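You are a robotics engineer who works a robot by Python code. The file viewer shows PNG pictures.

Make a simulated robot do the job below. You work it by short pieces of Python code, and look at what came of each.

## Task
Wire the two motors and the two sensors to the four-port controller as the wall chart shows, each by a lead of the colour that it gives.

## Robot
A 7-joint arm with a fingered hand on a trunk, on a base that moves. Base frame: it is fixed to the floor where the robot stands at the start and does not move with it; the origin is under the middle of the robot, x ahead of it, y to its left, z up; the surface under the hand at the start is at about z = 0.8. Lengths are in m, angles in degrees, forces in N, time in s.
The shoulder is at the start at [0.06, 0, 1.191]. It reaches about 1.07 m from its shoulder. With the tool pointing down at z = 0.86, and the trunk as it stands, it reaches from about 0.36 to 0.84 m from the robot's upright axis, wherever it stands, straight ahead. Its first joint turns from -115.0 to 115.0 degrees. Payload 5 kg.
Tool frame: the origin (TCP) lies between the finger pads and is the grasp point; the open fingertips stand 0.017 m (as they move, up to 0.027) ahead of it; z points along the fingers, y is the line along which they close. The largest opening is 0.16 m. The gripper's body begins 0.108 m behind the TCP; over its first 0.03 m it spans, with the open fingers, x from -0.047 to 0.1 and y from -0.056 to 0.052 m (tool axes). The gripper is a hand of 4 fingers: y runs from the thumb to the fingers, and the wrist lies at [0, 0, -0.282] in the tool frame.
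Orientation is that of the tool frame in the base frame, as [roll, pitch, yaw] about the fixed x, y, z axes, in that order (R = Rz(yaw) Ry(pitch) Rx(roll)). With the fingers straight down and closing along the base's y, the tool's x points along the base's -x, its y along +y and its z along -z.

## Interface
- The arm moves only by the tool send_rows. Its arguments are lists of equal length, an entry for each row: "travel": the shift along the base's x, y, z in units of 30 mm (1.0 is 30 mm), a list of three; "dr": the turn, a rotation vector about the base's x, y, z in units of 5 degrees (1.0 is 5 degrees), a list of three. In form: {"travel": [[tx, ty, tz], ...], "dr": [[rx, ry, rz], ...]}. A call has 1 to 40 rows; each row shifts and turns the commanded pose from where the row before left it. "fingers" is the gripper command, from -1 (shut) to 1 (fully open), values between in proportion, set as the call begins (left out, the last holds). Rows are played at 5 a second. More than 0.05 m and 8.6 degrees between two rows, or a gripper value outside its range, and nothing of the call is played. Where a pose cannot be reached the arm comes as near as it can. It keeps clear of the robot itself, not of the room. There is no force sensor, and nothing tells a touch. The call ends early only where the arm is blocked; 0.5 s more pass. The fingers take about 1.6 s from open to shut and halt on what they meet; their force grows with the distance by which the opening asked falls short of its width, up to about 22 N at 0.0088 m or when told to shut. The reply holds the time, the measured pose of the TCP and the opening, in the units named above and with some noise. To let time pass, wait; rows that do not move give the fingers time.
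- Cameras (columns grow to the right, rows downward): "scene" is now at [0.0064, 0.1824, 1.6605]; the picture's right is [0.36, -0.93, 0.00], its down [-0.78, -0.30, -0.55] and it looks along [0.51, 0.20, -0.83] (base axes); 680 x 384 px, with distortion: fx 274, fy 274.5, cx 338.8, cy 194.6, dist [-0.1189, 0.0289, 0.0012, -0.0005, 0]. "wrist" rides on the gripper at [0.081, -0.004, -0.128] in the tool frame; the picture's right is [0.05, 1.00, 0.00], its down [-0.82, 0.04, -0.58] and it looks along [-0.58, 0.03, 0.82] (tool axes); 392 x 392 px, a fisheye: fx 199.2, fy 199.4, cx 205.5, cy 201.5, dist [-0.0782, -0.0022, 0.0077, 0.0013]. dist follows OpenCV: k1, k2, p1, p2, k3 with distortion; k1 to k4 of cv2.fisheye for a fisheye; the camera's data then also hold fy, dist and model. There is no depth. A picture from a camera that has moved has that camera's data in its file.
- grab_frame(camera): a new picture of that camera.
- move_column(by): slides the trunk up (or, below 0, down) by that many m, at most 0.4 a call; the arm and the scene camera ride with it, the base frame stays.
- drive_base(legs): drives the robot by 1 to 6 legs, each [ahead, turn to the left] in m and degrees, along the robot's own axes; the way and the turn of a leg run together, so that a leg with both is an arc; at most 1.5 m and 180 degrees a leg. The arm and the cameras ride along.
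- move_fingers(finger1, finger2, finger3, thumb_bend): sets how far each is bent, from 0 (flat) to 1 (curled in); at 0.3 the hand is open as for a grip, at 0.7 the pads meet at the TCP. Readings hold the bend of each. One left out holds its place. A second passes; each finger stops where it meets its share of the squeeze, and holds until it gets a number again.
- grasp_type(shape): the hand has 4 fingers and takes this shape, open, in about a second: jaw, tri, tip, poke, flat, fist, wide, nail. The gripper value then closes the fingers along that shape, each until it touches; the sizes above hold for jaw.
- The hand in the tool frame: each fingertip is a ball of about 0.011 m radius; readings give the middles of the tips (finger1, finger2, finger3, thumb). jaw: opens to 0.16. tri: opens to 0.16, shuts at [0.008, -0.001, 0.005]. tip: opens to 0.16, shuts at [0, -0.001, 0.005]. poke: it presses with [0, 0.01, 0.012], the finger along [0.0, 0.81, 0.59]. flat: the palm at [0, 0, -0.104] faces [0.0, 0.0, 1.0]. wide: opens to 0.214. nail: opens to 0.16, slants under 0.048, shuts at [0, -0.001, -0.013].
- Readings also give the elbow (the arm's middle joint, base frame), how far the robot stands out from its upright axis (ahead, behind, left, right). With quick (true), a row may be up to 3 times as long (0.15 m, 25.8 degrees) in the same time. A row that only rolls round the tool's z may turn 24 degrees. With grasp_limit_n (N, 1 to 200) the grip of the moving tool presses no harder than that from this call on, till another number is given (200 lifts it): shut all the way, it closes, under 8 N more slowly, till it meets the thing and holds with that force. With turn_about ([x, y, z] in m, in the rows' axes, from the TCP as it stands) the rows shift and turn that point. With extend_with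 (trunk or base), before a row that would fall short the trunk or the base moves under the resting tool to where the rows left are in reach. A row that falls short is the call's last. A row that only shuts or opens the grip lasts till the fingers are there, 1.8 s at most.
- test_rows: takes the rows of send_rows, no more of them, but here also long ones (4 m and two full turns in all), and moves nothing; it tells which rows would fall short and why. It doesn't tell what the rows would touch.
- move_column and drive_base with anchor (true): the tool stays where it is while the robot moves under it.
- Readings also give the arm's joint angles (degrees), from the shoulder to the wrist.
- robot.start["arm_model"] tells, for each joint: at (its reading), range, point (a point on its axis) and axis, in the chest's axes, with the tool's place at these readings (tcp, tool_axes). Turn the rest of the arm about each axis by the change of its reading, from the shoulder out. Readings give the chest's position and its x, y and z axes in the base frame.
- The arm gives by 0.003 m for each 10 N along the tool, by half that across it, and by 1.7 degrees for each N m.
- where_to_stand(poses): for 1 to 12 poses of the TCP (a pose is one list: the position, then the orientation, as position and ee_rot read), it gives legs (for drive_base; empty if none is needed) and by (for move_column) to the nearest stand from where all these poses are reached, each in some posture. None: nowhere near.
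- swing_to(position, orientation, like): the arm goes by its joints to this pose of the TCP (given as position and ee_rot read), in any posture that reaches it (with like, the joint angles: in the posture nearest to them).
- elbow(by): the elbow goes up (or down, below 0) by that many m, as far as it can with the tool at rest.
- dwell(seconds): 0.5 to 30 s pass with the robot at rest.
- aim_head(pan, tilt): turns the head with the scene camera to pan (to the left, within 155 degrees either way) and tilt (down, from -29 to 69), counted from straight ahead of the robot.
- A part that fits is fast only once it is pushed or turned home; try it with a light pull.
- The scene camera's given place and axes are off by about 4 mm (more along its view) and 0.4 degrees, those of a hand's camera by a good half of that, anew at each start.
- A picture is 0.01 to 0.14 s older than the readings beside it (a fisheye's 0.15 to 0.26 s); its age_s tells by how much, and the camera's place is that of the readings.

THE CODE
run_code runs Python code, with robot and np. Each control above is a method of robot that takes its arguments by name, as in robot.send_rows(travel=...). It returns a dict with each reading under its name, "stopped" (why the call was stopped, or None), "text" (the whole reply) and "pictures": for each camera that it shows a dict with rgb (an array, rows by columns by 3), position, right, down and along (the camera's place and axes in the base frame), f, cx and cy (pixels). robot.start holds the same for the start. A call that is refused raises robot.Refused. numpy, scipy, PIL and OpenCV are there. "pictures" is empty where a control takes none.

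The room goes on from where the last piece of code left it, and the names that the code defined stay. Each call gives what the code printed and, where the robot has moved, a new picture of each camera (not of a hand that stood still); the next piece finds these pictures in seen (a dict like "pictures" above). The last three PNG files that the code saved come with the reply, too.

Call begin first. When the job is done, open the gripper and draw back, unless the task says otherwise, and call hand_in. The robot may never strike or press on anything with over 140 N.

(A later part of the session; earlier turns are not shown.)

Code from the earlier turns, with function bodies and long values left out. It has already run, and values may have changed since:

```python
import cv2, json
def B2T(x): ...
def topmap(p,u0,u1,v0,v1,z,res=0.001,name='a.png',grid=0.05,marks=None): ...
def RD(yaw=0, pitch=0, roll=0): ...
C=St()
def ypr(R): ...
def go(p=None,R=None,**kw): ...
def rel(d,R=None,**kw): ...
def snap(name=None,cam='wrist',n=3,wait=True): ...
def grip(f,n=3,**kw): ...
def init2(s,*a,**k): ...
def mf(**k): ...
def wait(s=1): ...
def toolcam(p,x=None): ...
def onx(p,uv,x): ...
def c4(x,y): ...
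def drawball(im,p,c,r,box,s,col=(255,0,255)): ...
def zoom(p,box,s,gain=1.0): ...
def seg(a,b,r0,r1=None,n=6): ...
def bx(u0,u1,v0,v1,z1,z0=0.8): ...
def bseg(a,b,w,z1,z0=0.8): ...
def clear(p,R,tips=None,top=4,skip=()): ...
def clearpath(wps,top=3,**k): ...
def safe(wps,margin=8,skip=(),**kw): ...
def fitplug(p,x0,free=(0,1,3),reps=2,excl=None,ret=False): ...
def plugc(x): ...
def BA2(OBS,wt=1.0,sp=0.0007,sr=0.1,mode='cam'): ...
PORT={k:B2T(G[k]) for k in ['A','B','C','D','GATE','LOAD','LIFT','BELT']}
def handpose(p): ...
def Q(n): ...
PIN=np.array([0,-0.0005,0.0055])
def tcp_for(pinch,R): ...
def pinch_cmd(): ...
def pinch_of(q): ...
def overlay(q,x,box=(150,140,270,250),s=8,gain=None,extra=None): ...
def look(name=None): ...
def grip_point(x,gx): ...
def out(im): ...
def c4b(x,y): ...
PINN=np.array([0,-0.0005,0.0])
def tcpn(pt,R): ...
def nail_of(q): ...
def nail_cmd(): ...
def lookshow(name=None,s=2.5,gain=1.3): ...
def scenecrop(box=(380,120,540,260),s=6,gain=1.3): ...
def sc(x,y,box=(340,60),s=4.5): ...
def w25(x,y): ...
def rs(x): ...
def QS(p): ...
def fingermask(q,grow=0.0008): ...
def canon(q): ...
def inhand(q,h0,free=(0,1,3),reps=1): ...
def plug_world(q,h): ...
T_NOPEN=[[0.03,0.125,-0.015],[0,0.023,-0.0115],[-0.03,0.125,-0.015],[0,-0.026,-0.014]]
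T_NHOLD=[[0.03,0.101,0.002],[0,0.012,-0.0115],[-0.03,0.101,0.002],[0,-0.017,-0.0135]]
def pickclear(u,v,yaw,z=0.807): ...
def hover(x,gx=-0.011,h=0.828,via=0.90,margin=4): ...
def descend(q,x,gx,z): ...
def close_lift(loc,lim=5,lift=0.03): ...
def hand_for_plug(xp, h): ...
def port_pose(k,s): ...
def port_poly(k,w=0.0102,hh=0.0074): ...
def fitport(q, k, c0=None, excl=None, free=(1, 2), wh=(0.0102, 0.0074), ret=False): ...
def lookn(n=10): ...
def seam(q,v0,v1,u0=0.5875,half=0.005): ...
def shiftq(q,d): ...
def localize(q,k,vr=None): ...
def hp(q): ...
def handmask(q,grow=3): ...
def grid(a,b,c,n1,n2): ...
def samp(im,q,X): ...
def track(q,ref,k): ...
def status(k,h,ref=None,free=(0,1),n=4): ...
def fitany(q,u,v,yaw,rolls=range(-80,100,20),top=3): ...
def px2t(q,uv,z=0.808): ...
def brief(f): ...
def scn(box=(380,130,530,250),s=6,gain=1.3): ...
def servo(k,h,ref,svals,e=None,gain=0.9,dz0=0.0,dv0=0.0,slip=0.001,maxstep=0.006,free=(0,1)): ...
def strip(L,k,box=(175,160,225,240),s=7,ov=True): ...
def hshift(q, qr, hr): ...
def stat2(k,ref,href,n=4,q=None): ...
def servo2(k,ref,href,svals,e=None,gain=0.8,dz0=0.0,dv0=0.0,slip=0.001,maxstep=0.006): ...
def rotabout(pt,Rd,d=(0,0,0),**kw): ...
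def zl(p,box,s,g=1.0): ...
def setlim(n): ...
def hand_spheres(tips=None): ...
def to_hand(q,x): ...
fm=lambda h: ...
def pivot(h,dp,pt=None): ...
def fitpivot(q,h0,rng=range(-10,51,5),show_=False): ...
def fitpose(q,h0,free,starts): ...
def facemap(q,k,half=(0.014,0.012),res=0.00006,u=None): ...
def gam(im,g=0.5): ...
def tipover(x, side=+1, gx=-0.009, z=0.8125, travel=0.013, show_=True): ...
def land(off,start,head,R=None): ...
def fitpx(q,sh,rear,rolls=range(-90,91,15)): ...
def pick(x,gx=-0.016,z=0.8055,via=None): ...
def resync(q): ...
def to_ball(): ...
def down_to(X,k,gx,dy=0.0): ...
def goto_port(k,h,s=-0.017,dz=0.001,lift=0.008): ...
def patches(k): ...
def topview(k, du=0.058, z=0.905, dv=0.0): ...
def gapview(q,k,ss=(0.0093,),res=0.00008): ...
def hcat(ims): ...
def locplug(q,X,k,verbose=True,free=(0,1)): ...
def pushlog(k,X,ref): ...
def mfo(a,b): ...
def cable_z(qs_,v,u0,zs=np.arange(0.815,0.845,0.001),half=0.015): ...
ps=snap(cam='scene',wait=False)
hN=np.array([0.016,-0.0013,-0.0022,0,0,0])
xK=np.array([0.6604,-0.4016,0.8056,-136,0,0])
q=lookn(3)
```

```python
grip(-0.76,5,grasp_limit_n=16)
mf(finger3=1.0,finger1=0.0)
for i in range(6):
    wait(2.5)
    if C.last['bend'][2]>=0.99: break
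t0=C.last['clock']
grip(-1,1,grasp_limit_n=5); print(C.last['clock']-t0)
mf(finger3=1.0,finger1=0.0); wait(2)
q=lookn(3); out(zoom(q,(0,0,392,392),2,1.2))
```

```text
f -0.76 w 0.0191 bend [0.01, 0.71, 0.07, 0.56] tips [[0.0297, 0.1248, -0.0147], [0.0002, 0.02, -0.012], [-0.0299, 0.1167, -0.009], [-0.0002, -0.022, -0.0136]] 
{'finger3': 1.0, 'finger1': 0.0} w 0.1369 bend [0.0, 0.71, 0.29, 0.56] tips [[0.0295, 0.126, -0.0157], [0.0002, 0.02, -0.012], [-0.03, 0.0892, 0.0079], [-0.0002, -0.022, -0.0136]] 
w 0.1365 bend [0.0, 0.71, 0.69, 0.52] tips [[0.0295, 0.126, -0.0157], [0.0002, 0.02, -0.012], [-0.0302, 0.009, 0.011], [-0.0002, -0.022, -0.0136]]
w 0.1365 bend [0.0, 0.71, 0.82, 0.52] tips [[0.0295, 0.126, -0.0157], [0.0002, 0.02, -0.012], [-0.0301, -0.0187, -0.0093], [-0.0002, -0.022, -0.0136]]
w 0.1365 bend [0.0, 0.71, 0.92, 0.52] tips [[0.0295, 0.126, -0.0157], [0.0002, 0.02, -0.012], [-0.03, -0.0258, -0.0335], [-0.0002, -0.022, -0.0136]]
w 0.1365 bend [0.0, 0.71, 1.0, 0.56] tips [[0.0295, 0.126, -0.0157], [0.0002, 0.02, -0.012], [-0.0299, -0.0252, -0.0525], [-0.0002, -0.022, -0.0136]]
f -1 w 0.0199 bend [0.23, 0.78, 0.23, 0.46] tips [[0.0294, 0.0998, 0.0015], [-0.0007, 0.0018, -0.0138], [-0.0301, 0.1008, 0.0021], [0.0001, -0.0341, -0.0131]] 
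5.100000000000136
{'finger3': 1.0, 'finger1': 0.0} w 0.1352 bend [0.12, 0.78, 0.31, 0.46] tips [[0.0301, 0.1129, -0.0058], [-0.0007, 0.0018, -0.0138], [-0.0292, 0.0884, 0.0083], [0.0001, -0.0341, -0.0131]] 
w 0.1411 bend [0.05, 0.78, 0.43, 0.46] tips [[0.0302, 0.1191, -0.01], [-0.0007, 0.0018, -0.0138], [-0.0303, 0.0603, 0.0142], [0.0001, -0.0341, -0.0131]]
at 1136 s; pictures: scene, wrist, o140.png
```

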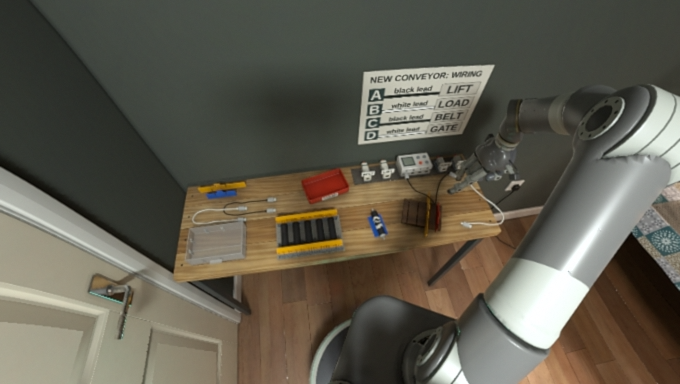

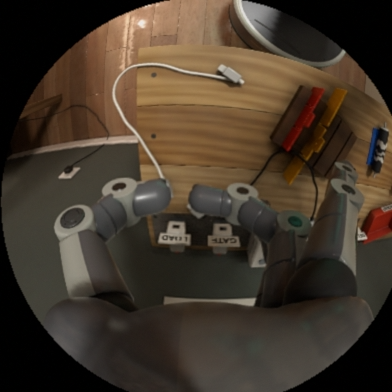

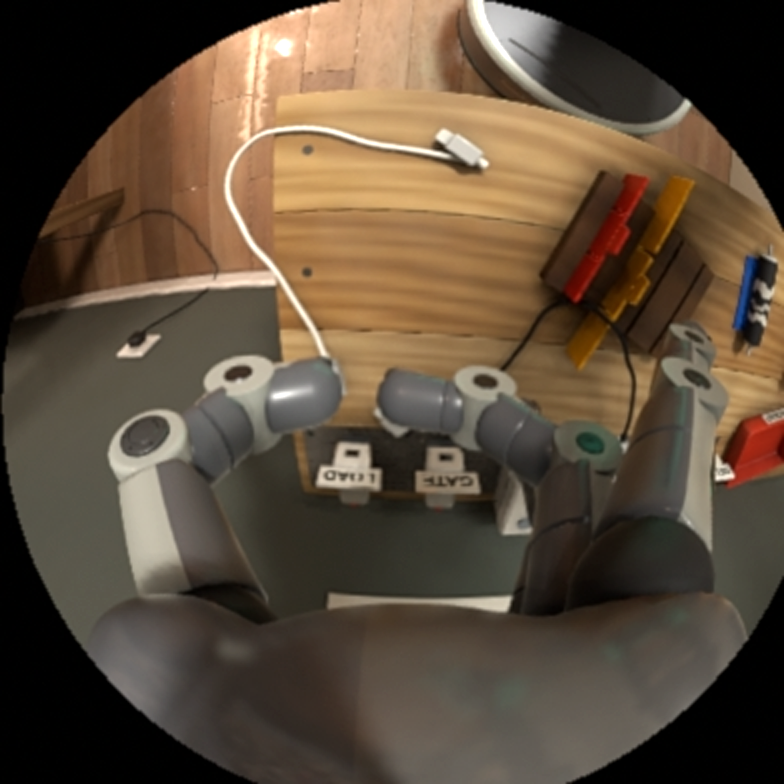

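```python
C.last=robot.grasp_type(shape='nail'); grip(-0.79,8,grasp_limit_n=12); wait(2)
grip(-0.89,4); wait(3); grip(-0.94,4); wait(3); grip(-0.79,4); wait(2)
TF=[[0.03,0.125,-0.015],[0,0.012,-0.0115],[-0.03,0.125,-0.015],[0,-0.017,-0.0135]]
for pit in (0,8,15,20):
    print('pitch',pit)
    for k in PORT:
        R=RD(-0.3,pit); pin=port_pose(k,0.0044)[:3]+[-0.016,0.001,0.001]
        print('  ',k,clear(pin,R,TF,top=2))
```

```text
f -0.79 w 0.017 bend [0.01, 0.71, 0.03, 0.56] tips [[0.0304, 0.1254, -0.0153], [0.0, 0.0193, -0.0116], [-0.03, 0.1223, -0.0126], [0.0002, -0.0204, -0.0136]] 
w 0.017 bend [0.01, 0.71, 0.02, 0.56] tips [[0.0304, 0.1254, -0.0153], [0.0, 0.0193, -0.0116], [-0.03, 0.124, -0.0146], [0.0002, -0.0204, -0.0136]]
f -0.89 w 0.0079 bend [0.01, 0.73, 0.02, 0.59] tips [[0.0304, 0.1254, -0.0153], [0.0001, 0.0149, -0.0114], [-0.0299, 0.123, -0.0136], [0.0004, -0.0164, -0.0144]] 
w 0.0083 bend [0.01, 0.73, 0.02, 0.59] tips [[0.0304, 0.1254, -0.0153], [0.0001, 0.0149, -0.0114], [-0.0299, 0.123, -0.0136], [0.0004, -0.0164, -0.0144]]
f -0.94 w 0.0042 bend [0.03, 0.73, 0.02, 0.85] tips [[0.0302, 0.1219, -0.0119], [0.0, 0.0128, -0.0121], [-0.0303, 0.1242, -0.0144], [0.0008, -0.0157, -0.0139]] 
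w 0.0042 bend [0.03, 0.73, 0.02, 0.85] tips [[0.0302, 0.1219, -0.0119], [0.0, 0.0128, -0.0121], [-0.0294, 0.124, -0.0145], [0.0008, -0.0157, -0.0139]]
f -0.79 w 0.0151 bend [0.03, 0.71, 0.02, 0.57] tips [[0.0302, 0.1219, -0.0119], [0.0001, 0.0191, -0.0114], [-0.0294, 0.124, -0.0145], [-0.0004, -0.0206, -0.0143]] 
w 0.0151 bend [0.03, 0.71, 0.02, 0.57] tips [[0.0302, 0.1219, -0.0119], [0.0001, 0.0191, -0.0114], [-0.0294, 0.124, -0.0145], [-0.0004, -0.0206, -0.0143]]
pitch 0
   A [(-8.8, 'f3', 'BELTlab'), (-1.0, 'f3', 'BELT')]
   B [(-10.0, 'f3', 'LIFTlab'), (-4.2, 'f3', 'LIFT')]
   C [(-13.9, 'f3', 'LIFT'), (-10.1, 'f3', 'LIFTlab')]
   D [(-2.8, 'f3', 'LIFTlab'), (-1.8, 'f3', 'ctrl')]
   GATE [(-19.7, 'f3', 'ctrl'), (6.6, 'th', 'LOADlab')]
   LOAD [(-4.8, 'f3', 'ctrl'), (-2.5, 'f3', 'GATElab')]
   LIFT [(-1.6, 'f3', 'BELTlab'), (7.2, 'th', 'ctrl')]
   BELT [(7.4, 'th', 'LIFTlab'), (9.1, 'thtip', 'BELT')]
pitch 8
   A [(-11.2, 'f3', 'BELTlab'), (-1.1, 'f3', 'BELT')]
   B [(-13.6, 'f3', 'LIFTlab'), (-1.7, 'f3', 'LIFT')]
   C [(-13.6, 'f3', 'LIFTlab'), (-9.9, 'f3', 'LIFT')]
   D [(-2.8, 'f3', 'LIFTlab'), (-0.1, 'f3', 'ctrl')]
   GATE [(-16.9, 'f3', 'ctrl'), (10.8, 'thtip', 'GATE')]
   LOAD [(-4.8, 'f3', 'ctrl'), (0.2, 'f3', 'GATElab')]
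   LIFT [(1.1, 'f3', 'BELTlab'), (10.8, 'thtip', 'LIFT')]
   BELT [(10.7, 'f1', 'trayN'), (11.0, 'thtip', 'BELT')]
pitch 15
   A [(-12.1, 'f3', 'BELTlab'), (-0.5, 'f3', 'BELT')]
   B [(-12.0, 'f3', 'LIFTlab'), (0.7, 'f3', 'LIFT')]
   C [(-13.2, 'f3', 'LIFTlab'), (-6.6, 'f3', 'LIFT')]
   D [(-2.9, 'f3', 'LIFTlab'), (1.5, 'f3', 'ctrl')]
   GATE [(-14.4, 'f3', 'ctrl'), (12.4, 'thtip', 'GATE')]
   LOAD [(-4.8, 'f3', 'ctrl'), (1.5, 'f3', 'GATElab')]
   LIFT [(2.5, 'f3', 'BELTlab'), (12.4, 'thtip', 'LIFT')]
   BELT [(8.1, 'f1', 'trayN'), (12.6, 'thtip', 'BELT')]
pitch 20
   A [(-11.3, 'f3', 'BELTlab'), (0.5, 'f3', 'BELT')]
   B [(-10.9, 'f3', 'LIFTlab'), (1.5, 'f3', 'LIFT')]
   C [(-11.1, 'f3', 'LIFTlab'), (-4.5, 'f3', 'LIFT')]
   D [(-2.9, 'f3', 'LIFTlab'), (3.2, 'f3', 'ctrl')]
   GATE [(-12.4, 'f3', 'ctrl'), (13.5, 'thtip', 'GATE')]
   LOAD [(-4.8, 'f3', 'ctrl'), (3.2, 'f3', 'GATElab')]
   LIFT [(4.1, 'f3', 'BELTlab'), (13.5, 'thtip', 'LIFT')]
   BELT [(6.4, 'f1', 'trayN'), (13.7, 'thtip', 'BELT')]
at 1156 s; pictures: scene, wrist
```

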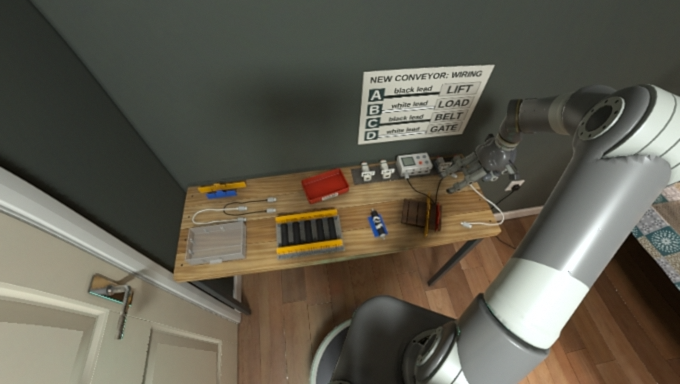

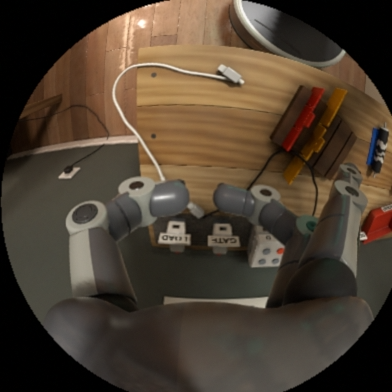

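```python
grip(-0.55,5)
safe([([0.66,-0.385,0.93],RD(0,12),0.015)])
q=lookn(8); out(zoom(q,(0,0,392,392),3,1.2))
xK,rms,fv=fitplug(q,xK,excl=fingermask(q)); print(xK,rms)
out(topmap(q,0.40,0.72,-0.52,-0.10,0.806,0.0004,None))
```

```text
f -0.55 w 0.0324 bend [0.03, 0.66, 0.02, 0.51] tips [[0.0302, 0.1219, -0.0119], [0.0003, 0.0285, -0.0112], [-0.0294, 0.124, -0.0145], [0.0006, -0.0299, -0.0139]] 
clear [(57.5, 'f2tip', 'GATElab'), (58.1, 'thtip', 'LOADlab')]
t 1160.1 uvz [ 0.6598 -0.387   0.929 ] ypr [ 0.  11.8  0.2] cmd [ 0.66  -0.385  0.93 ] w 0.0324 J [15.5, 51.0, 19.9, 78.2, -25.8, 50.5, -128.9] stop None
[   0.6602   -0.4023    0.8056 -136.012     0.        0.    ] 5.199701314124407
at 1161 s; pictures: scene, wrist, o141.png, o142.png
```

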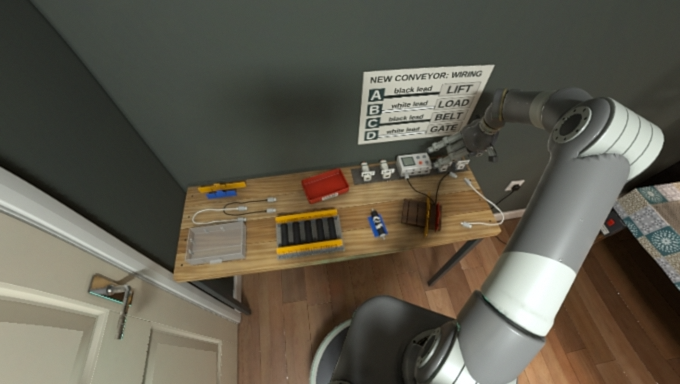

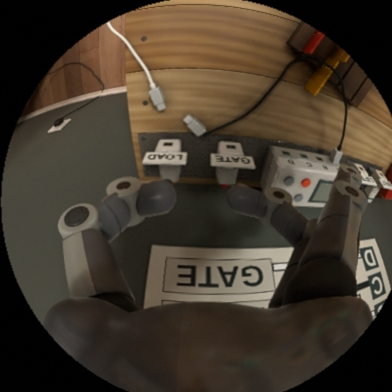

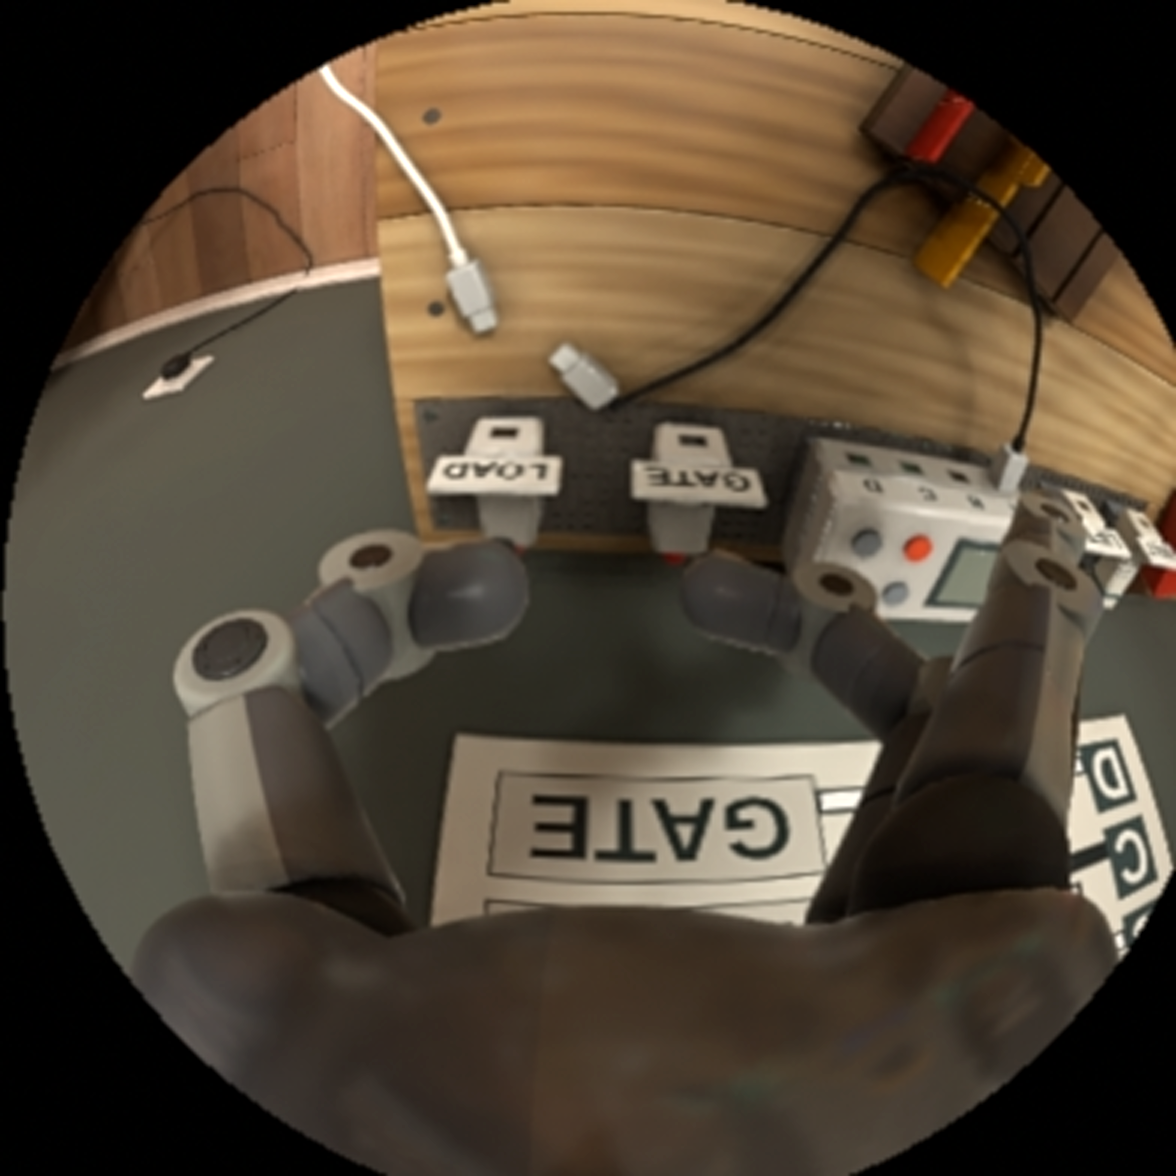

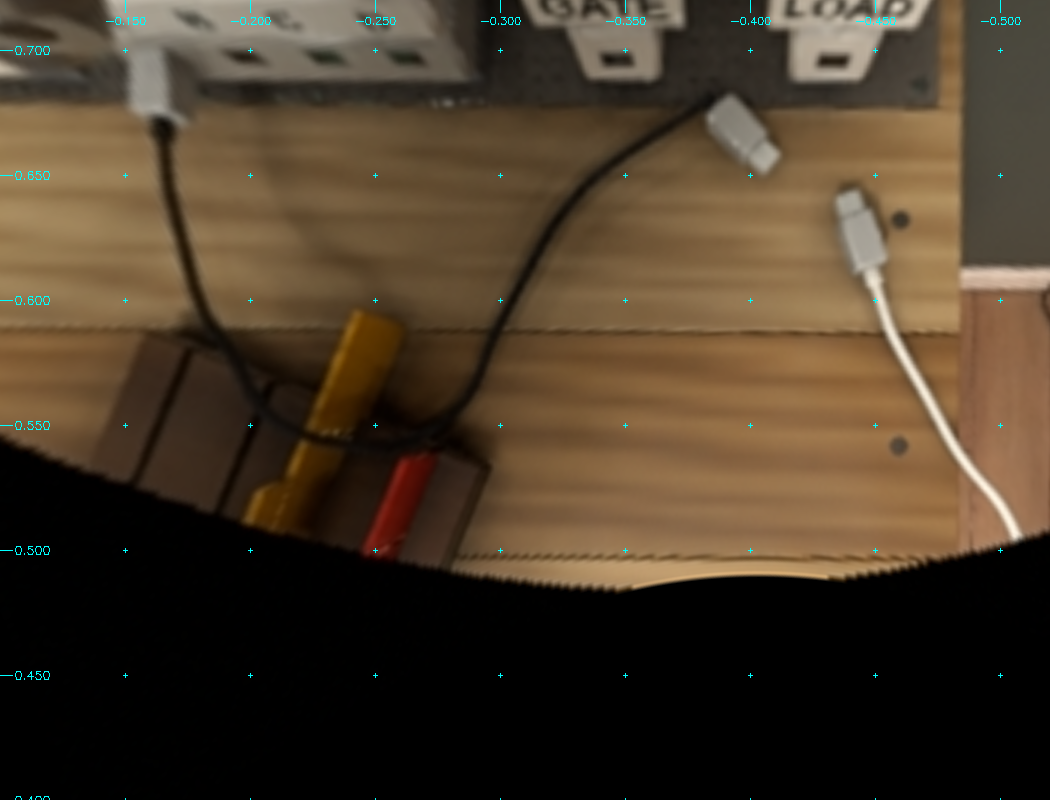

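```python
grip(-0.66,4)
res=[]
for yaw in (0,5,10,15,20):
  for pit in (12,16,20,24):
    for u in (0.658,0.661):
        R=RD(yaw,pit); c=clear(tcpn([u,-0.4015,0.8065],R),R,top=3,skip=('plate',('f2tip','table'),('thtip','table'))); res.append((c[0][0],yaw,pit,u,c))
for r in sorted(res,reverse=True)[:8]: print(r)
print([r for r in sorted(res,reverse=True) if r[3]==0.661][:3])
```

```text
f -0.66 w 0.0263 bend [0.05, 0.69, 0.02, 0.54] tips [[0.03, 0.1192, -0.0094], [0.0, 0.0243, -0.0117], [-0.0302, 0.1234, -0.0153], [-0.0001, -0.026, -0.0152]] 
(-0.5, 15, 12, 0.658, [(-0.5, 'f1', 'table'), (-0.1, 'th', 'LOAD'), (1.7, 'th', 'LOADlab')])
(-0.5, 10, 12, 0.661, [(-0.5, 'f1', 'table'), (0.5, 'th', 'LOAD'), (2.2, 'thtip', 'LOAD')])
(-0.5, 10, 12, 0.658, [(-0.5, 'f1', 'table'), (3.4, 'th', 'LOAD'), (5.2, 'thtip', 'LOAD')])
(-2.7, 20, 16, 0.658, [(-2.7, 'f1', 'table'), (-2.3, 'th', 'LOAD'), (0.2, 'th', 'LOADlab')])
(-2.7, 15, 16, 0.661, [(-2.7, 'f1', 'table'), (-1.7, 'th', 'LOAD'), (0.9, 'thtip', 'LOAD')])
(-2.7, 15, 16, 0.658, [(-2.7, 'f1', 'table'), (1.2, 'th', 'LOAD'), (3.9, 'thtip', 'LOAD')])
(-2.7, 10, 16, 0.661, [(-2.7, 'f1', 'table'), (1.9, 'th', 'LOAD'), (3.2, 'thtip', 'LOAD')])
(-2.7, 10, 16, 0.658, [(-2.7, 'f1', 'table'), (4.8, 'th', 'LOAD'), (6.2, 'thtip', 'LOAD')])
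[(-0.5, 10, 12, 0.661, [(-0.5, 'f1', 'table'), (0.5, 'th', 'LOAD'), (2.2, 'thtip', 'LOAD')]), (-2.7, 15, 16, 0.661, [(-2.7, 'f1', 'table'), (-1.7, 'th', 'LOAD'), (0.9, 'thtip', 'LOAD')]), (-2.7, 10, 16, 0.661, [(-2.7, 'f1', 'table'), (1.9, 'th', 'LOAD'), (3.2, 'thtip', 'LOAD')])]
at 1162 s; pictures: scene, wrist
```

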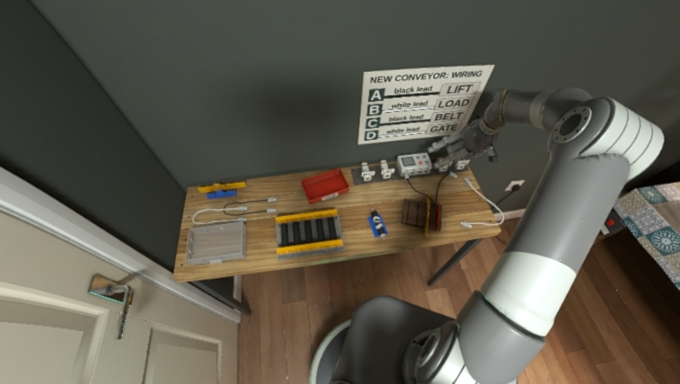

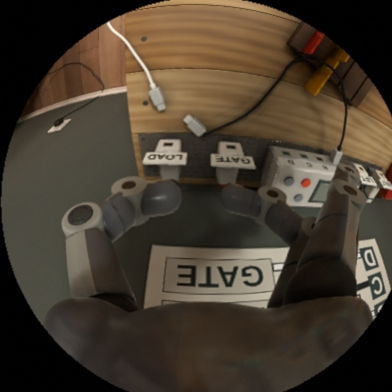

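```python
C.last=robot.grasp_type(shape='nail'); grip(-0.66,8,grasp_limit_n=12); wait(1)
R=RD(8,12); g=np.array([0.659,-0.4015,0.8065])
safe([(tcpn(g+[-0.015,0,0.07],R),R,0.012),(tcpn(g+[-0.004,0,0.018],R),R,0.008)],margin=3)
q=lookn(5); xK,rms,fv=fitplug(q,xK,excl=fingermask(q)); print(xK,rms,nail_of(q))
g=grip_point(xK,0)+[-0.001,0.0,0]; g[2]=0.8065
rel(g+[0,0,0.006]-nail_of(q),step=0.004,verbose=False); q1=lookn(4); xK,rms,fv=fitplug(q1,xK,excl=fingermask(q1)); print(xK,rms,nail_of(q1))
g=grip_point(xK,0)+[-0.001,0.0,0]; g[2]=0.8065
rel(g-nail_of(q1),step=0.003,verbose=False); q2=lookn(4); print(nail_of(q2),ypr(q2['hand'][1]))
out(hcat([zoom(k,(150,140,260,240),5,1.3) for k in(q,q1,q2)]))
```

```text
f -0.66 w 0.0288 bend [0.01, 0.68, 0.02, 0.54] tips [[0.0301, 0.1248, -0.0145], [-0.0004, 0.0241, -0.0106], [-0.0302, 0.1234, -0.0153], [-0.0004, -0.0264, -0.0144]] 
w 0.0288 bend [0.01, 0.68, 0.02, 0.54] tips [[0.0301, 0.1248, -0.0145], [-0.0004, 0.0241, -0.0106], [-0.0302, 0.1234, -0.0153], [-0.0004, -0.0264, -0.0144]]
clear [(4.1, 'f3', 'ctrl'), (7.3, 'th', 'LOAD')]
t 1171.1 uvz [ 0.6552 -0.4037  0.8248] ypr [ 7.8 12.1  0.2] cmd [ 0.6549 -0.401   0.8245] w 0.0288 J [17.0, 62.4, 20.1, 73.8, -25.9, 43.8, -137.0] stop None
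[   0.6601   -0.4031    0.8056 -135.7581    0.        0.    ] 6.939608604543908 [ 0.6554 -0.4037  0.8257]
[   0.6607   -0.402     0.8056 -135.9477    0.        0.    ] 6.484548224979774 [ 0.6598 -0.402   0.811 ]
[ 0.6585 -0.4014  0.8077] [ 7.8732 12.1583  0.1181]
at 1174 s; pictures: scene, wrist, o143.png
```

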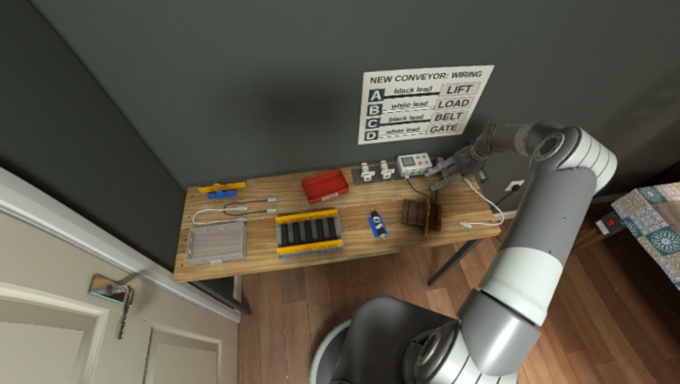

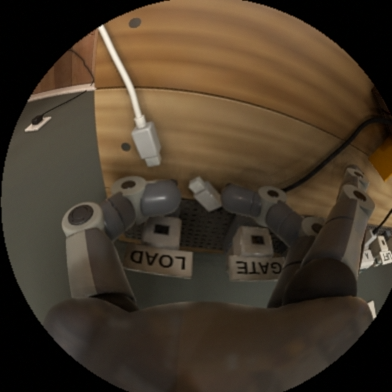

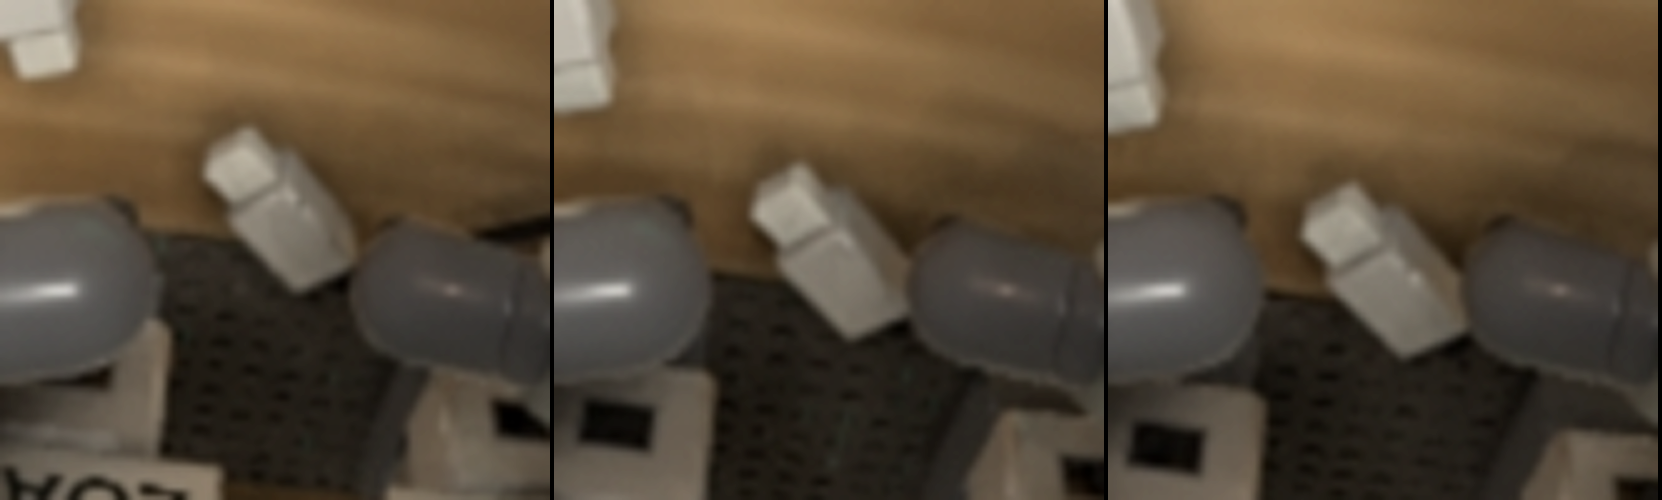

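```python
rel([0.0025,0.0,-0.0016],step=0.002,verbose=False); q0=lookn(3); print(nail_of(q0))
grip(-0.80,5,grasp_limit_n=5); q1=lookn(3)
grip(-0.92,6); q2=lookn(4); print(nail_of(q2))
out(hcat([zoom(k,(150,140,260,240),5,1.3) for k in(q0,q1,q2)]))
```

```text
[ 0.6602 -0.4019  0.8062]
f -0.8 w 0.0132 bend [0.08, 0.73, 0.06, 0.56] tips [[0.0305, 0.1174, -0.0094], [0.0008, 0.0159, -0.0121], [-0.0305, 0.1198, -0.0105], [0.0003, -0.0208, -0.0142]] 
f -0.92 w 0.007 bend [0.13, 0.74, 0.1, 0.58] tips [[0.03, 0.1132, -0.0055], [-0.0005, 0.0119, -0.0117], [-0.0304, 0.1127, -0.0054], [-0.0003, -0.0179, -0.0141]] 
[ 0.6591 -0.4017  0.8071]
at 1180 s; pictures: scene, wrist, o144.png
```

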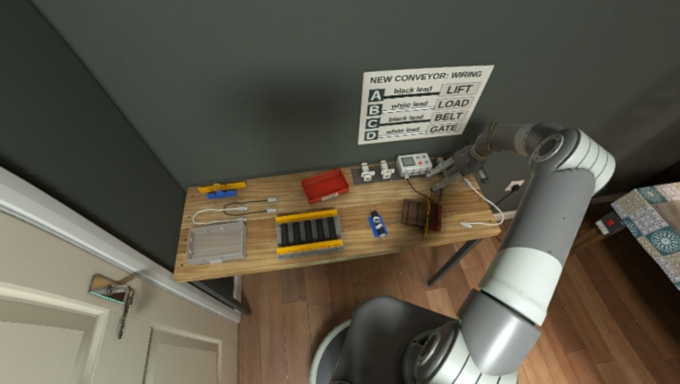

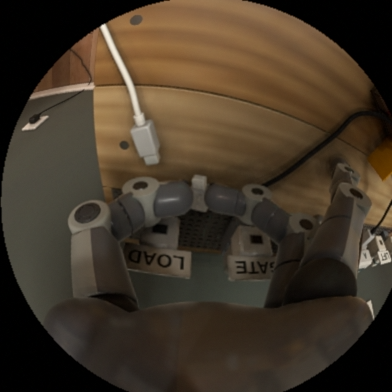

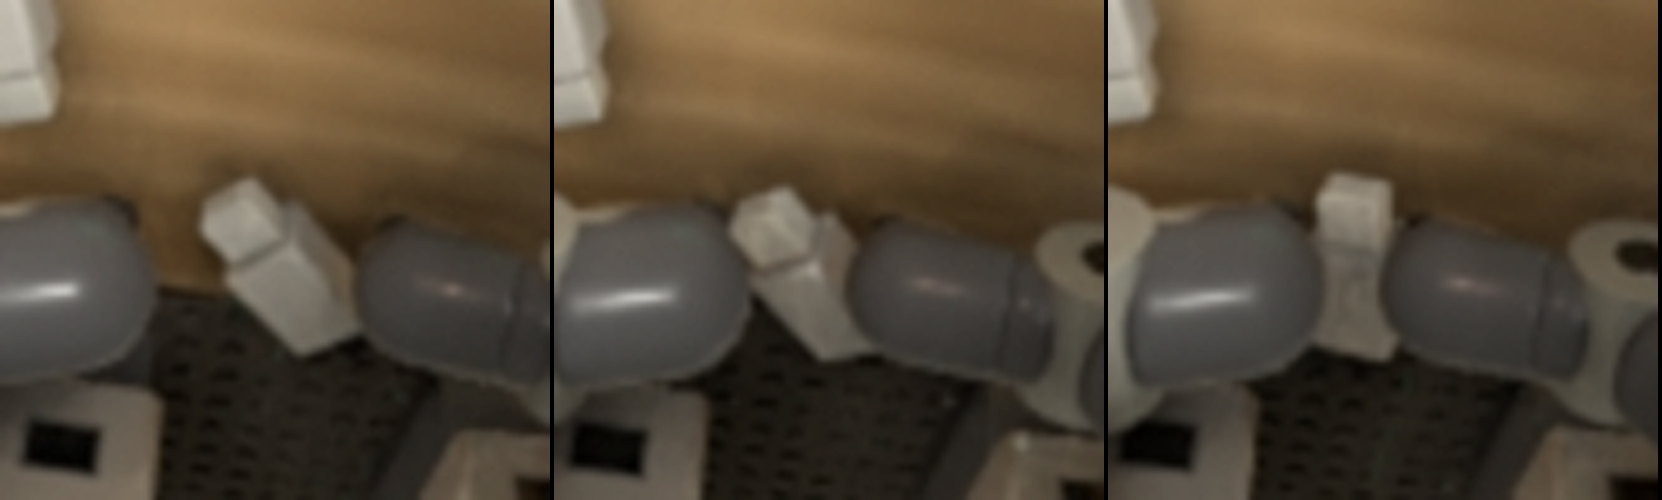

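```python
rel([-0.002,0,0.006],step=0.003,verbose=False); q0=lookn(3)
print(clear(B2T(C.p)+[-0.036,0.002,-0.005],RD(4,8),top=4,skip=('plate',)))
rel([-0.036,0.002,0],RD(4,8),step=0.006,verbose=False); q1=lookn(5); print(nail_of(q1),C.last['fingertips'])
x=fitany(q1,*(nail_of(q1)[:2]+[-0.005,0]),-176,rolls=[0],top=1)
out(hcat([zoom(k,(150,140,260,240),5,1.3) for k in(q0,q1)])); out(zoom(q1,(0,0,392,392),2.5,1.3))
```

```text
[(3.2, 'thtip', 'table'), (3.5, 'f2tip', 'table'), (5.2, 'f1', 'yellow'), (5.5, 'f1', 'table')]
[ 0.6216 -0.3995  0.8132] [[0.0304, 0.1241, -0.0136], [0.0002, 0.0144, -0.0118], [-0.0295, 0.1243, -0.0152], [0.0004, -0.0161, -0.0135]]
6.2 [   0.6212   -0.392     0.8056 -179.5041    0.        0.    ]
at 1184 s; pictures: scene, wrist, o145.png, o146.png
```

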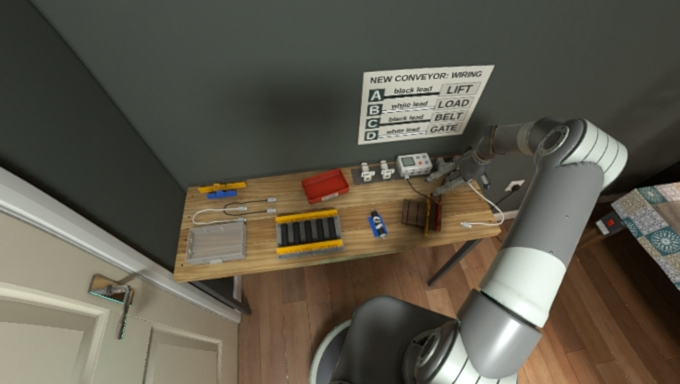

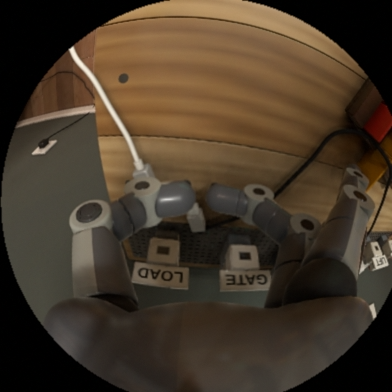

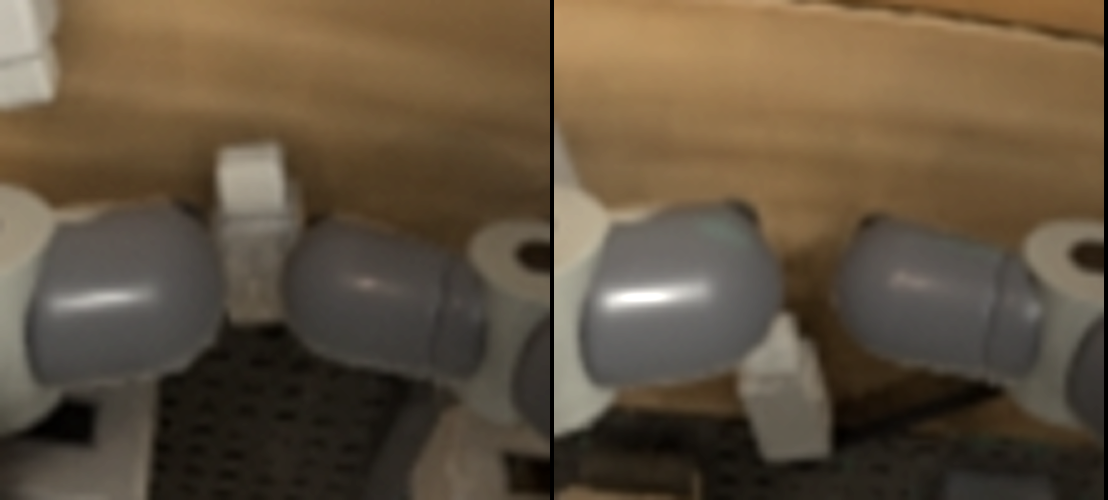

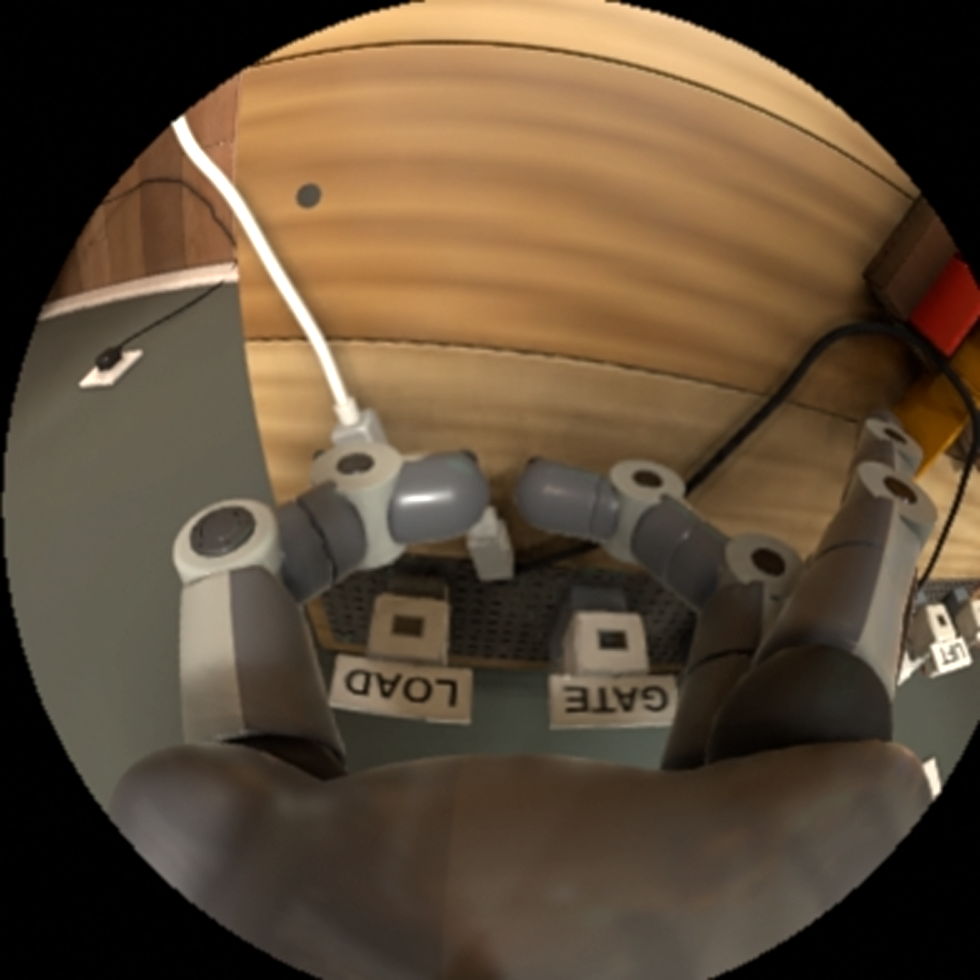

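```python
rel([0,0,0.025],step=0.006,verbose=False)
grip(-0.98,6,grasp_limit_n=9); wait(3); 
grip(-0.70,4); rel([0.025,0,0.0],RD(8,12),step=0.008,verbose=False)
q=lookn(8); x=fitany(q,0.652,-0.405,-165,rolls=range(-90,91,15)); out(overlay(q,x,box=(160,130,260,230)))
```

```text
f -0.98 w 0.0 bend [0.23, 0.76, 0.25, 0.86] tips [[0.0306, 0.0997, 0.0031], [-0.0005, 0.0068, -0.0121], [-0.0296, 0.0961, 0.0044], [-0.0005, -0.0113, -0.0148]] 
w 0.0 bend [0.27, 0.76, 0.27, 0.86] tips [[0.029, 0.0944, 0.0037], [-0.0005, 0.0068, -0.0121], [-0.0308, 0.0951, 0.0049], [-0.0005, -0.0113, -0.0148]]
f -0.7 w 0.0224 bend [0.01, 0.7, 0.01, 0.54] tips [[0.0299, 0.1245, -0.0143], [0.0003, 0.0225, -0.0113], [-0.0297, 0.1246, -0.0153], [0.0001, -0.025, -0.0144]] 
5.2 [   0.6556   -0.4023    0.8056 -163.3752    0.        0.    ]
6.4 [   0.6546   -0.4029    0.807  -164.7642    0.       15.    ]
7.5 [   0.6545   -0.403     0.8065 -162.937     0.      -90.    ]
at 1194 s; pictures: scene, wrist, o147.png
```

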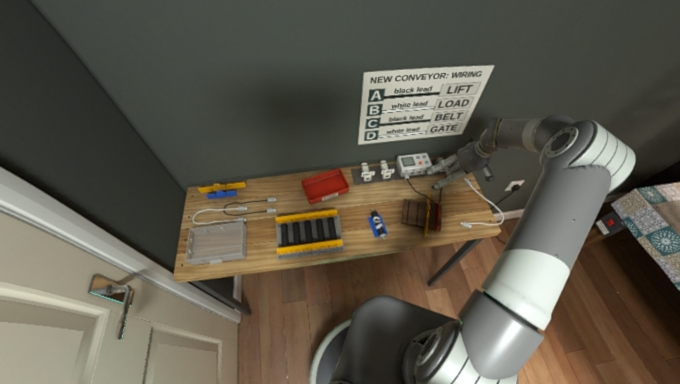

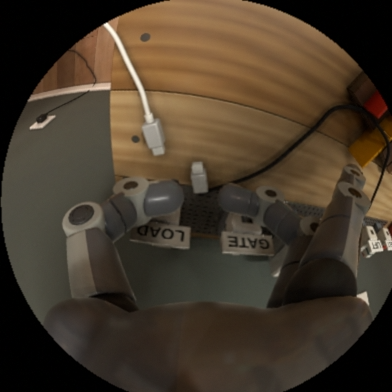

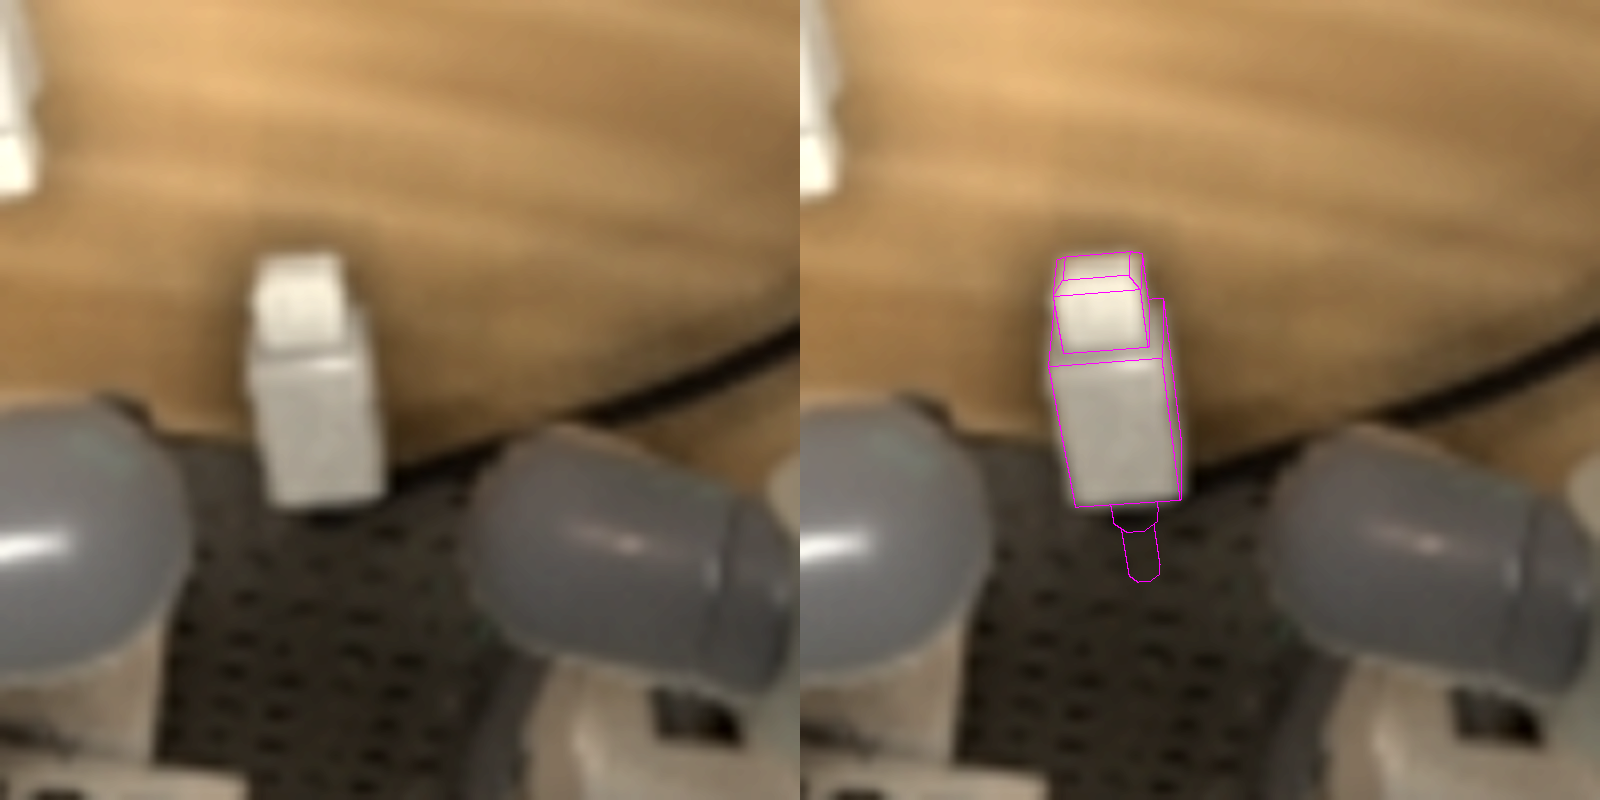

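```python
grip(-0.79,3); xK=x.copy(); R=RD(12,12)
g=grip_point(xK,-0.006); g[2]=0.8058; print(g,clear(tcpn(g,R),R,top=4,skip=('plate',)))
q=look(); off=nail_of(q)-nail_cmd()
go(tcpn(g+[-0.002,0,0.012]-off,R),R,step=0.006,verbose=False); q1=lookn(4); xK,rms,fv=fitplug(q1,xK,excl=fingermask(q1)); print(xK,rms,nail_of(q1))
g=grip_point(xK,-0.006); g[2]=0.8058
rel(g-nail_of(q1),step=0.003,verbose=False); q2=lookn(4); print(nail_of(q2),g)
d=g-nail_of(q2)
if np.abs(d).max()>0.0008: rel(d,step=0.003,verbose=False); q2=lookn(4); print(nail_of(q2),g)
grip(-1,6,grasp_limit_n=5); q3=lookn(4)
rel([-0.002,0,0.008],step=0.003,verbose=False); q4=lookn(4); print(C.last['fingertips'])
out(hcat([zoom(k,(160,150,250,230),5,1.3) for k in(q1,q2,q3,q4)]))
```

```text
f -0.79 w 0.0167 bend [0.01, 0.71, 0.01, 0.56] tips [[0.03, 0.1254, -0.0148], [0.0003, 0.0187, -0.0116], [-0.0297, 0.1246, -0.0153], [0.0002, -0.0208, -0.0137]] 
[ 0.6614 -0.4006  0.8058] [(-1.3, 'th', 'LOAD'), (-0.5, 'th', 'LOADlab'), (2.0, 'thtip', 'LOAD'), (2.9, 'f2tip', 'table')]
[   0.6555   -0.4011    0.8056 -162.8818    0.        0.    ] 4.962520607004625 [ 0.66   -0.3985  0.8186]
[ 0.6615 -0.4005  0.8065] [ 0.6612 -0.3993  0.8058]
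[ 0.6608 -0.4     0.8055] [ 0.6612 -0.3993  0.8058]
f -1 w 0.0053 bend [0.09, 0.74, 0.21, 0.59] tips [[0.0303, 0.1149, -0.0058], [0.0002, 0.0121, -0.0119], [-0.0301, 0.101, 0.0009], [-0.0001, -0.0174, -0.0138]] 
[[0.0295, 0.1054, -0.0011], [-0.0003, 0.012, -0.0106], [-0.0302, 0.1005, 0.0013], [0.0004, -0.0162, -0.0143]]
at 1205 s; pictures: scene, wrist, o148.png
```

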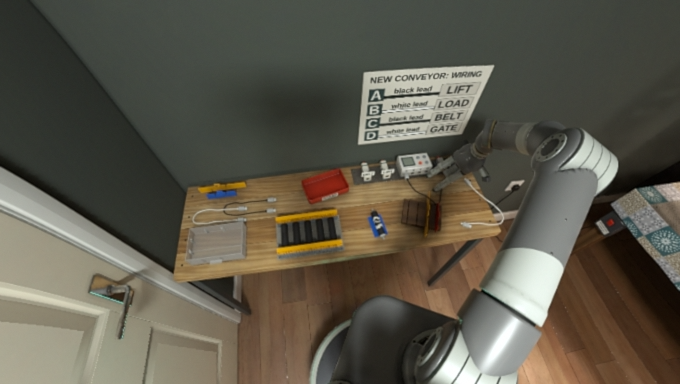

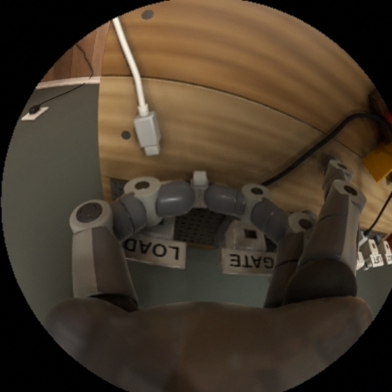

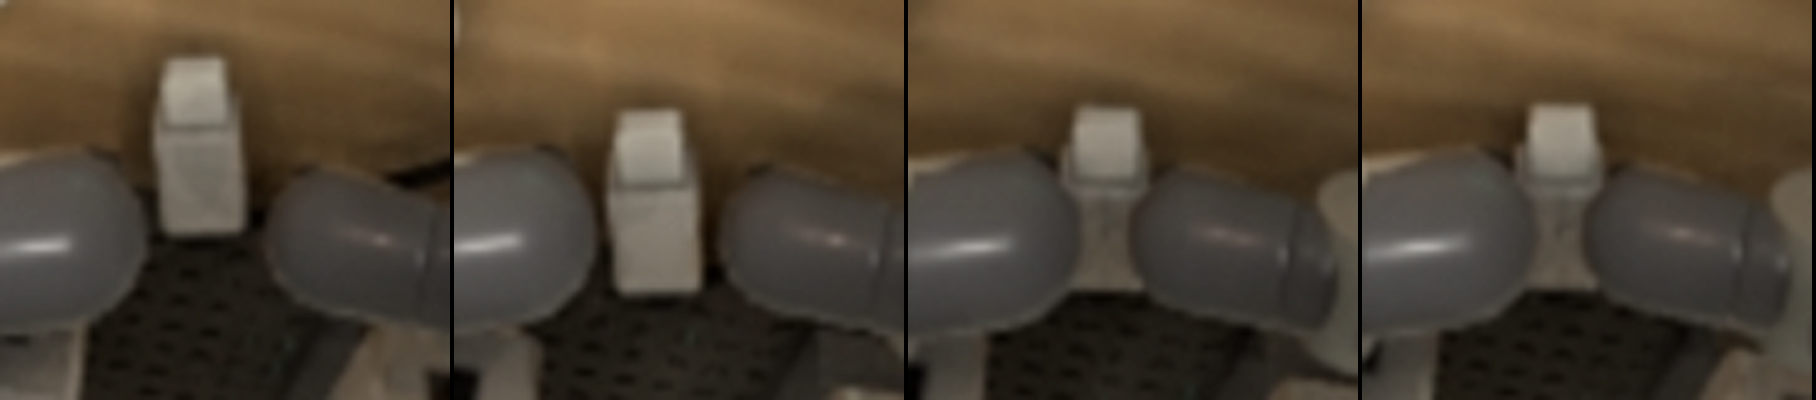

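```python
safe([([0.645,-0.398,0.87],None,0.008),([0.62,-0.385,0.90],RD(6,6),0.008)],margin=-3,skip=('table',))
q0=lookn(4)
safe([([0.60,-0.385,0.90],None,0.008)],margin=3)
q1=lookn(4)
out(hcat([zoom(k,(130,20,392,280),3.5,1.3) for k in(q0,q1)])); out(scn())
```

```text
clear [(3.3, 'f3', 'ctrl'), (3.7, 'th', 'LOAD')]
t 1207.9 uvz [ 0.6187 -0.3863  0.9014] ypr [6.2 6.  0.1] cmd [ 0.62  -0.385  0.9  ] w 0.0045 J [15.8, 52.0, 18.7, 80.2, -29.0, 53.3, -134.7] stop None
clear [(52.4, 'f3', 'ctrl'), (54.4, 'f1', 'red')]
t 1209.3 uvz [ 0.6005 -0.384   0.9021] ypr [6.2 6.  0.1] cmd [ 0.6   -0.385  0.9  ] w 0.0045 J [17.4, 49.9, 19.0, 84.4, -28.5, 51.0, -134.5] stop None
at 1210 s; pictures: scene, wrist, o149.png, o150.png
```

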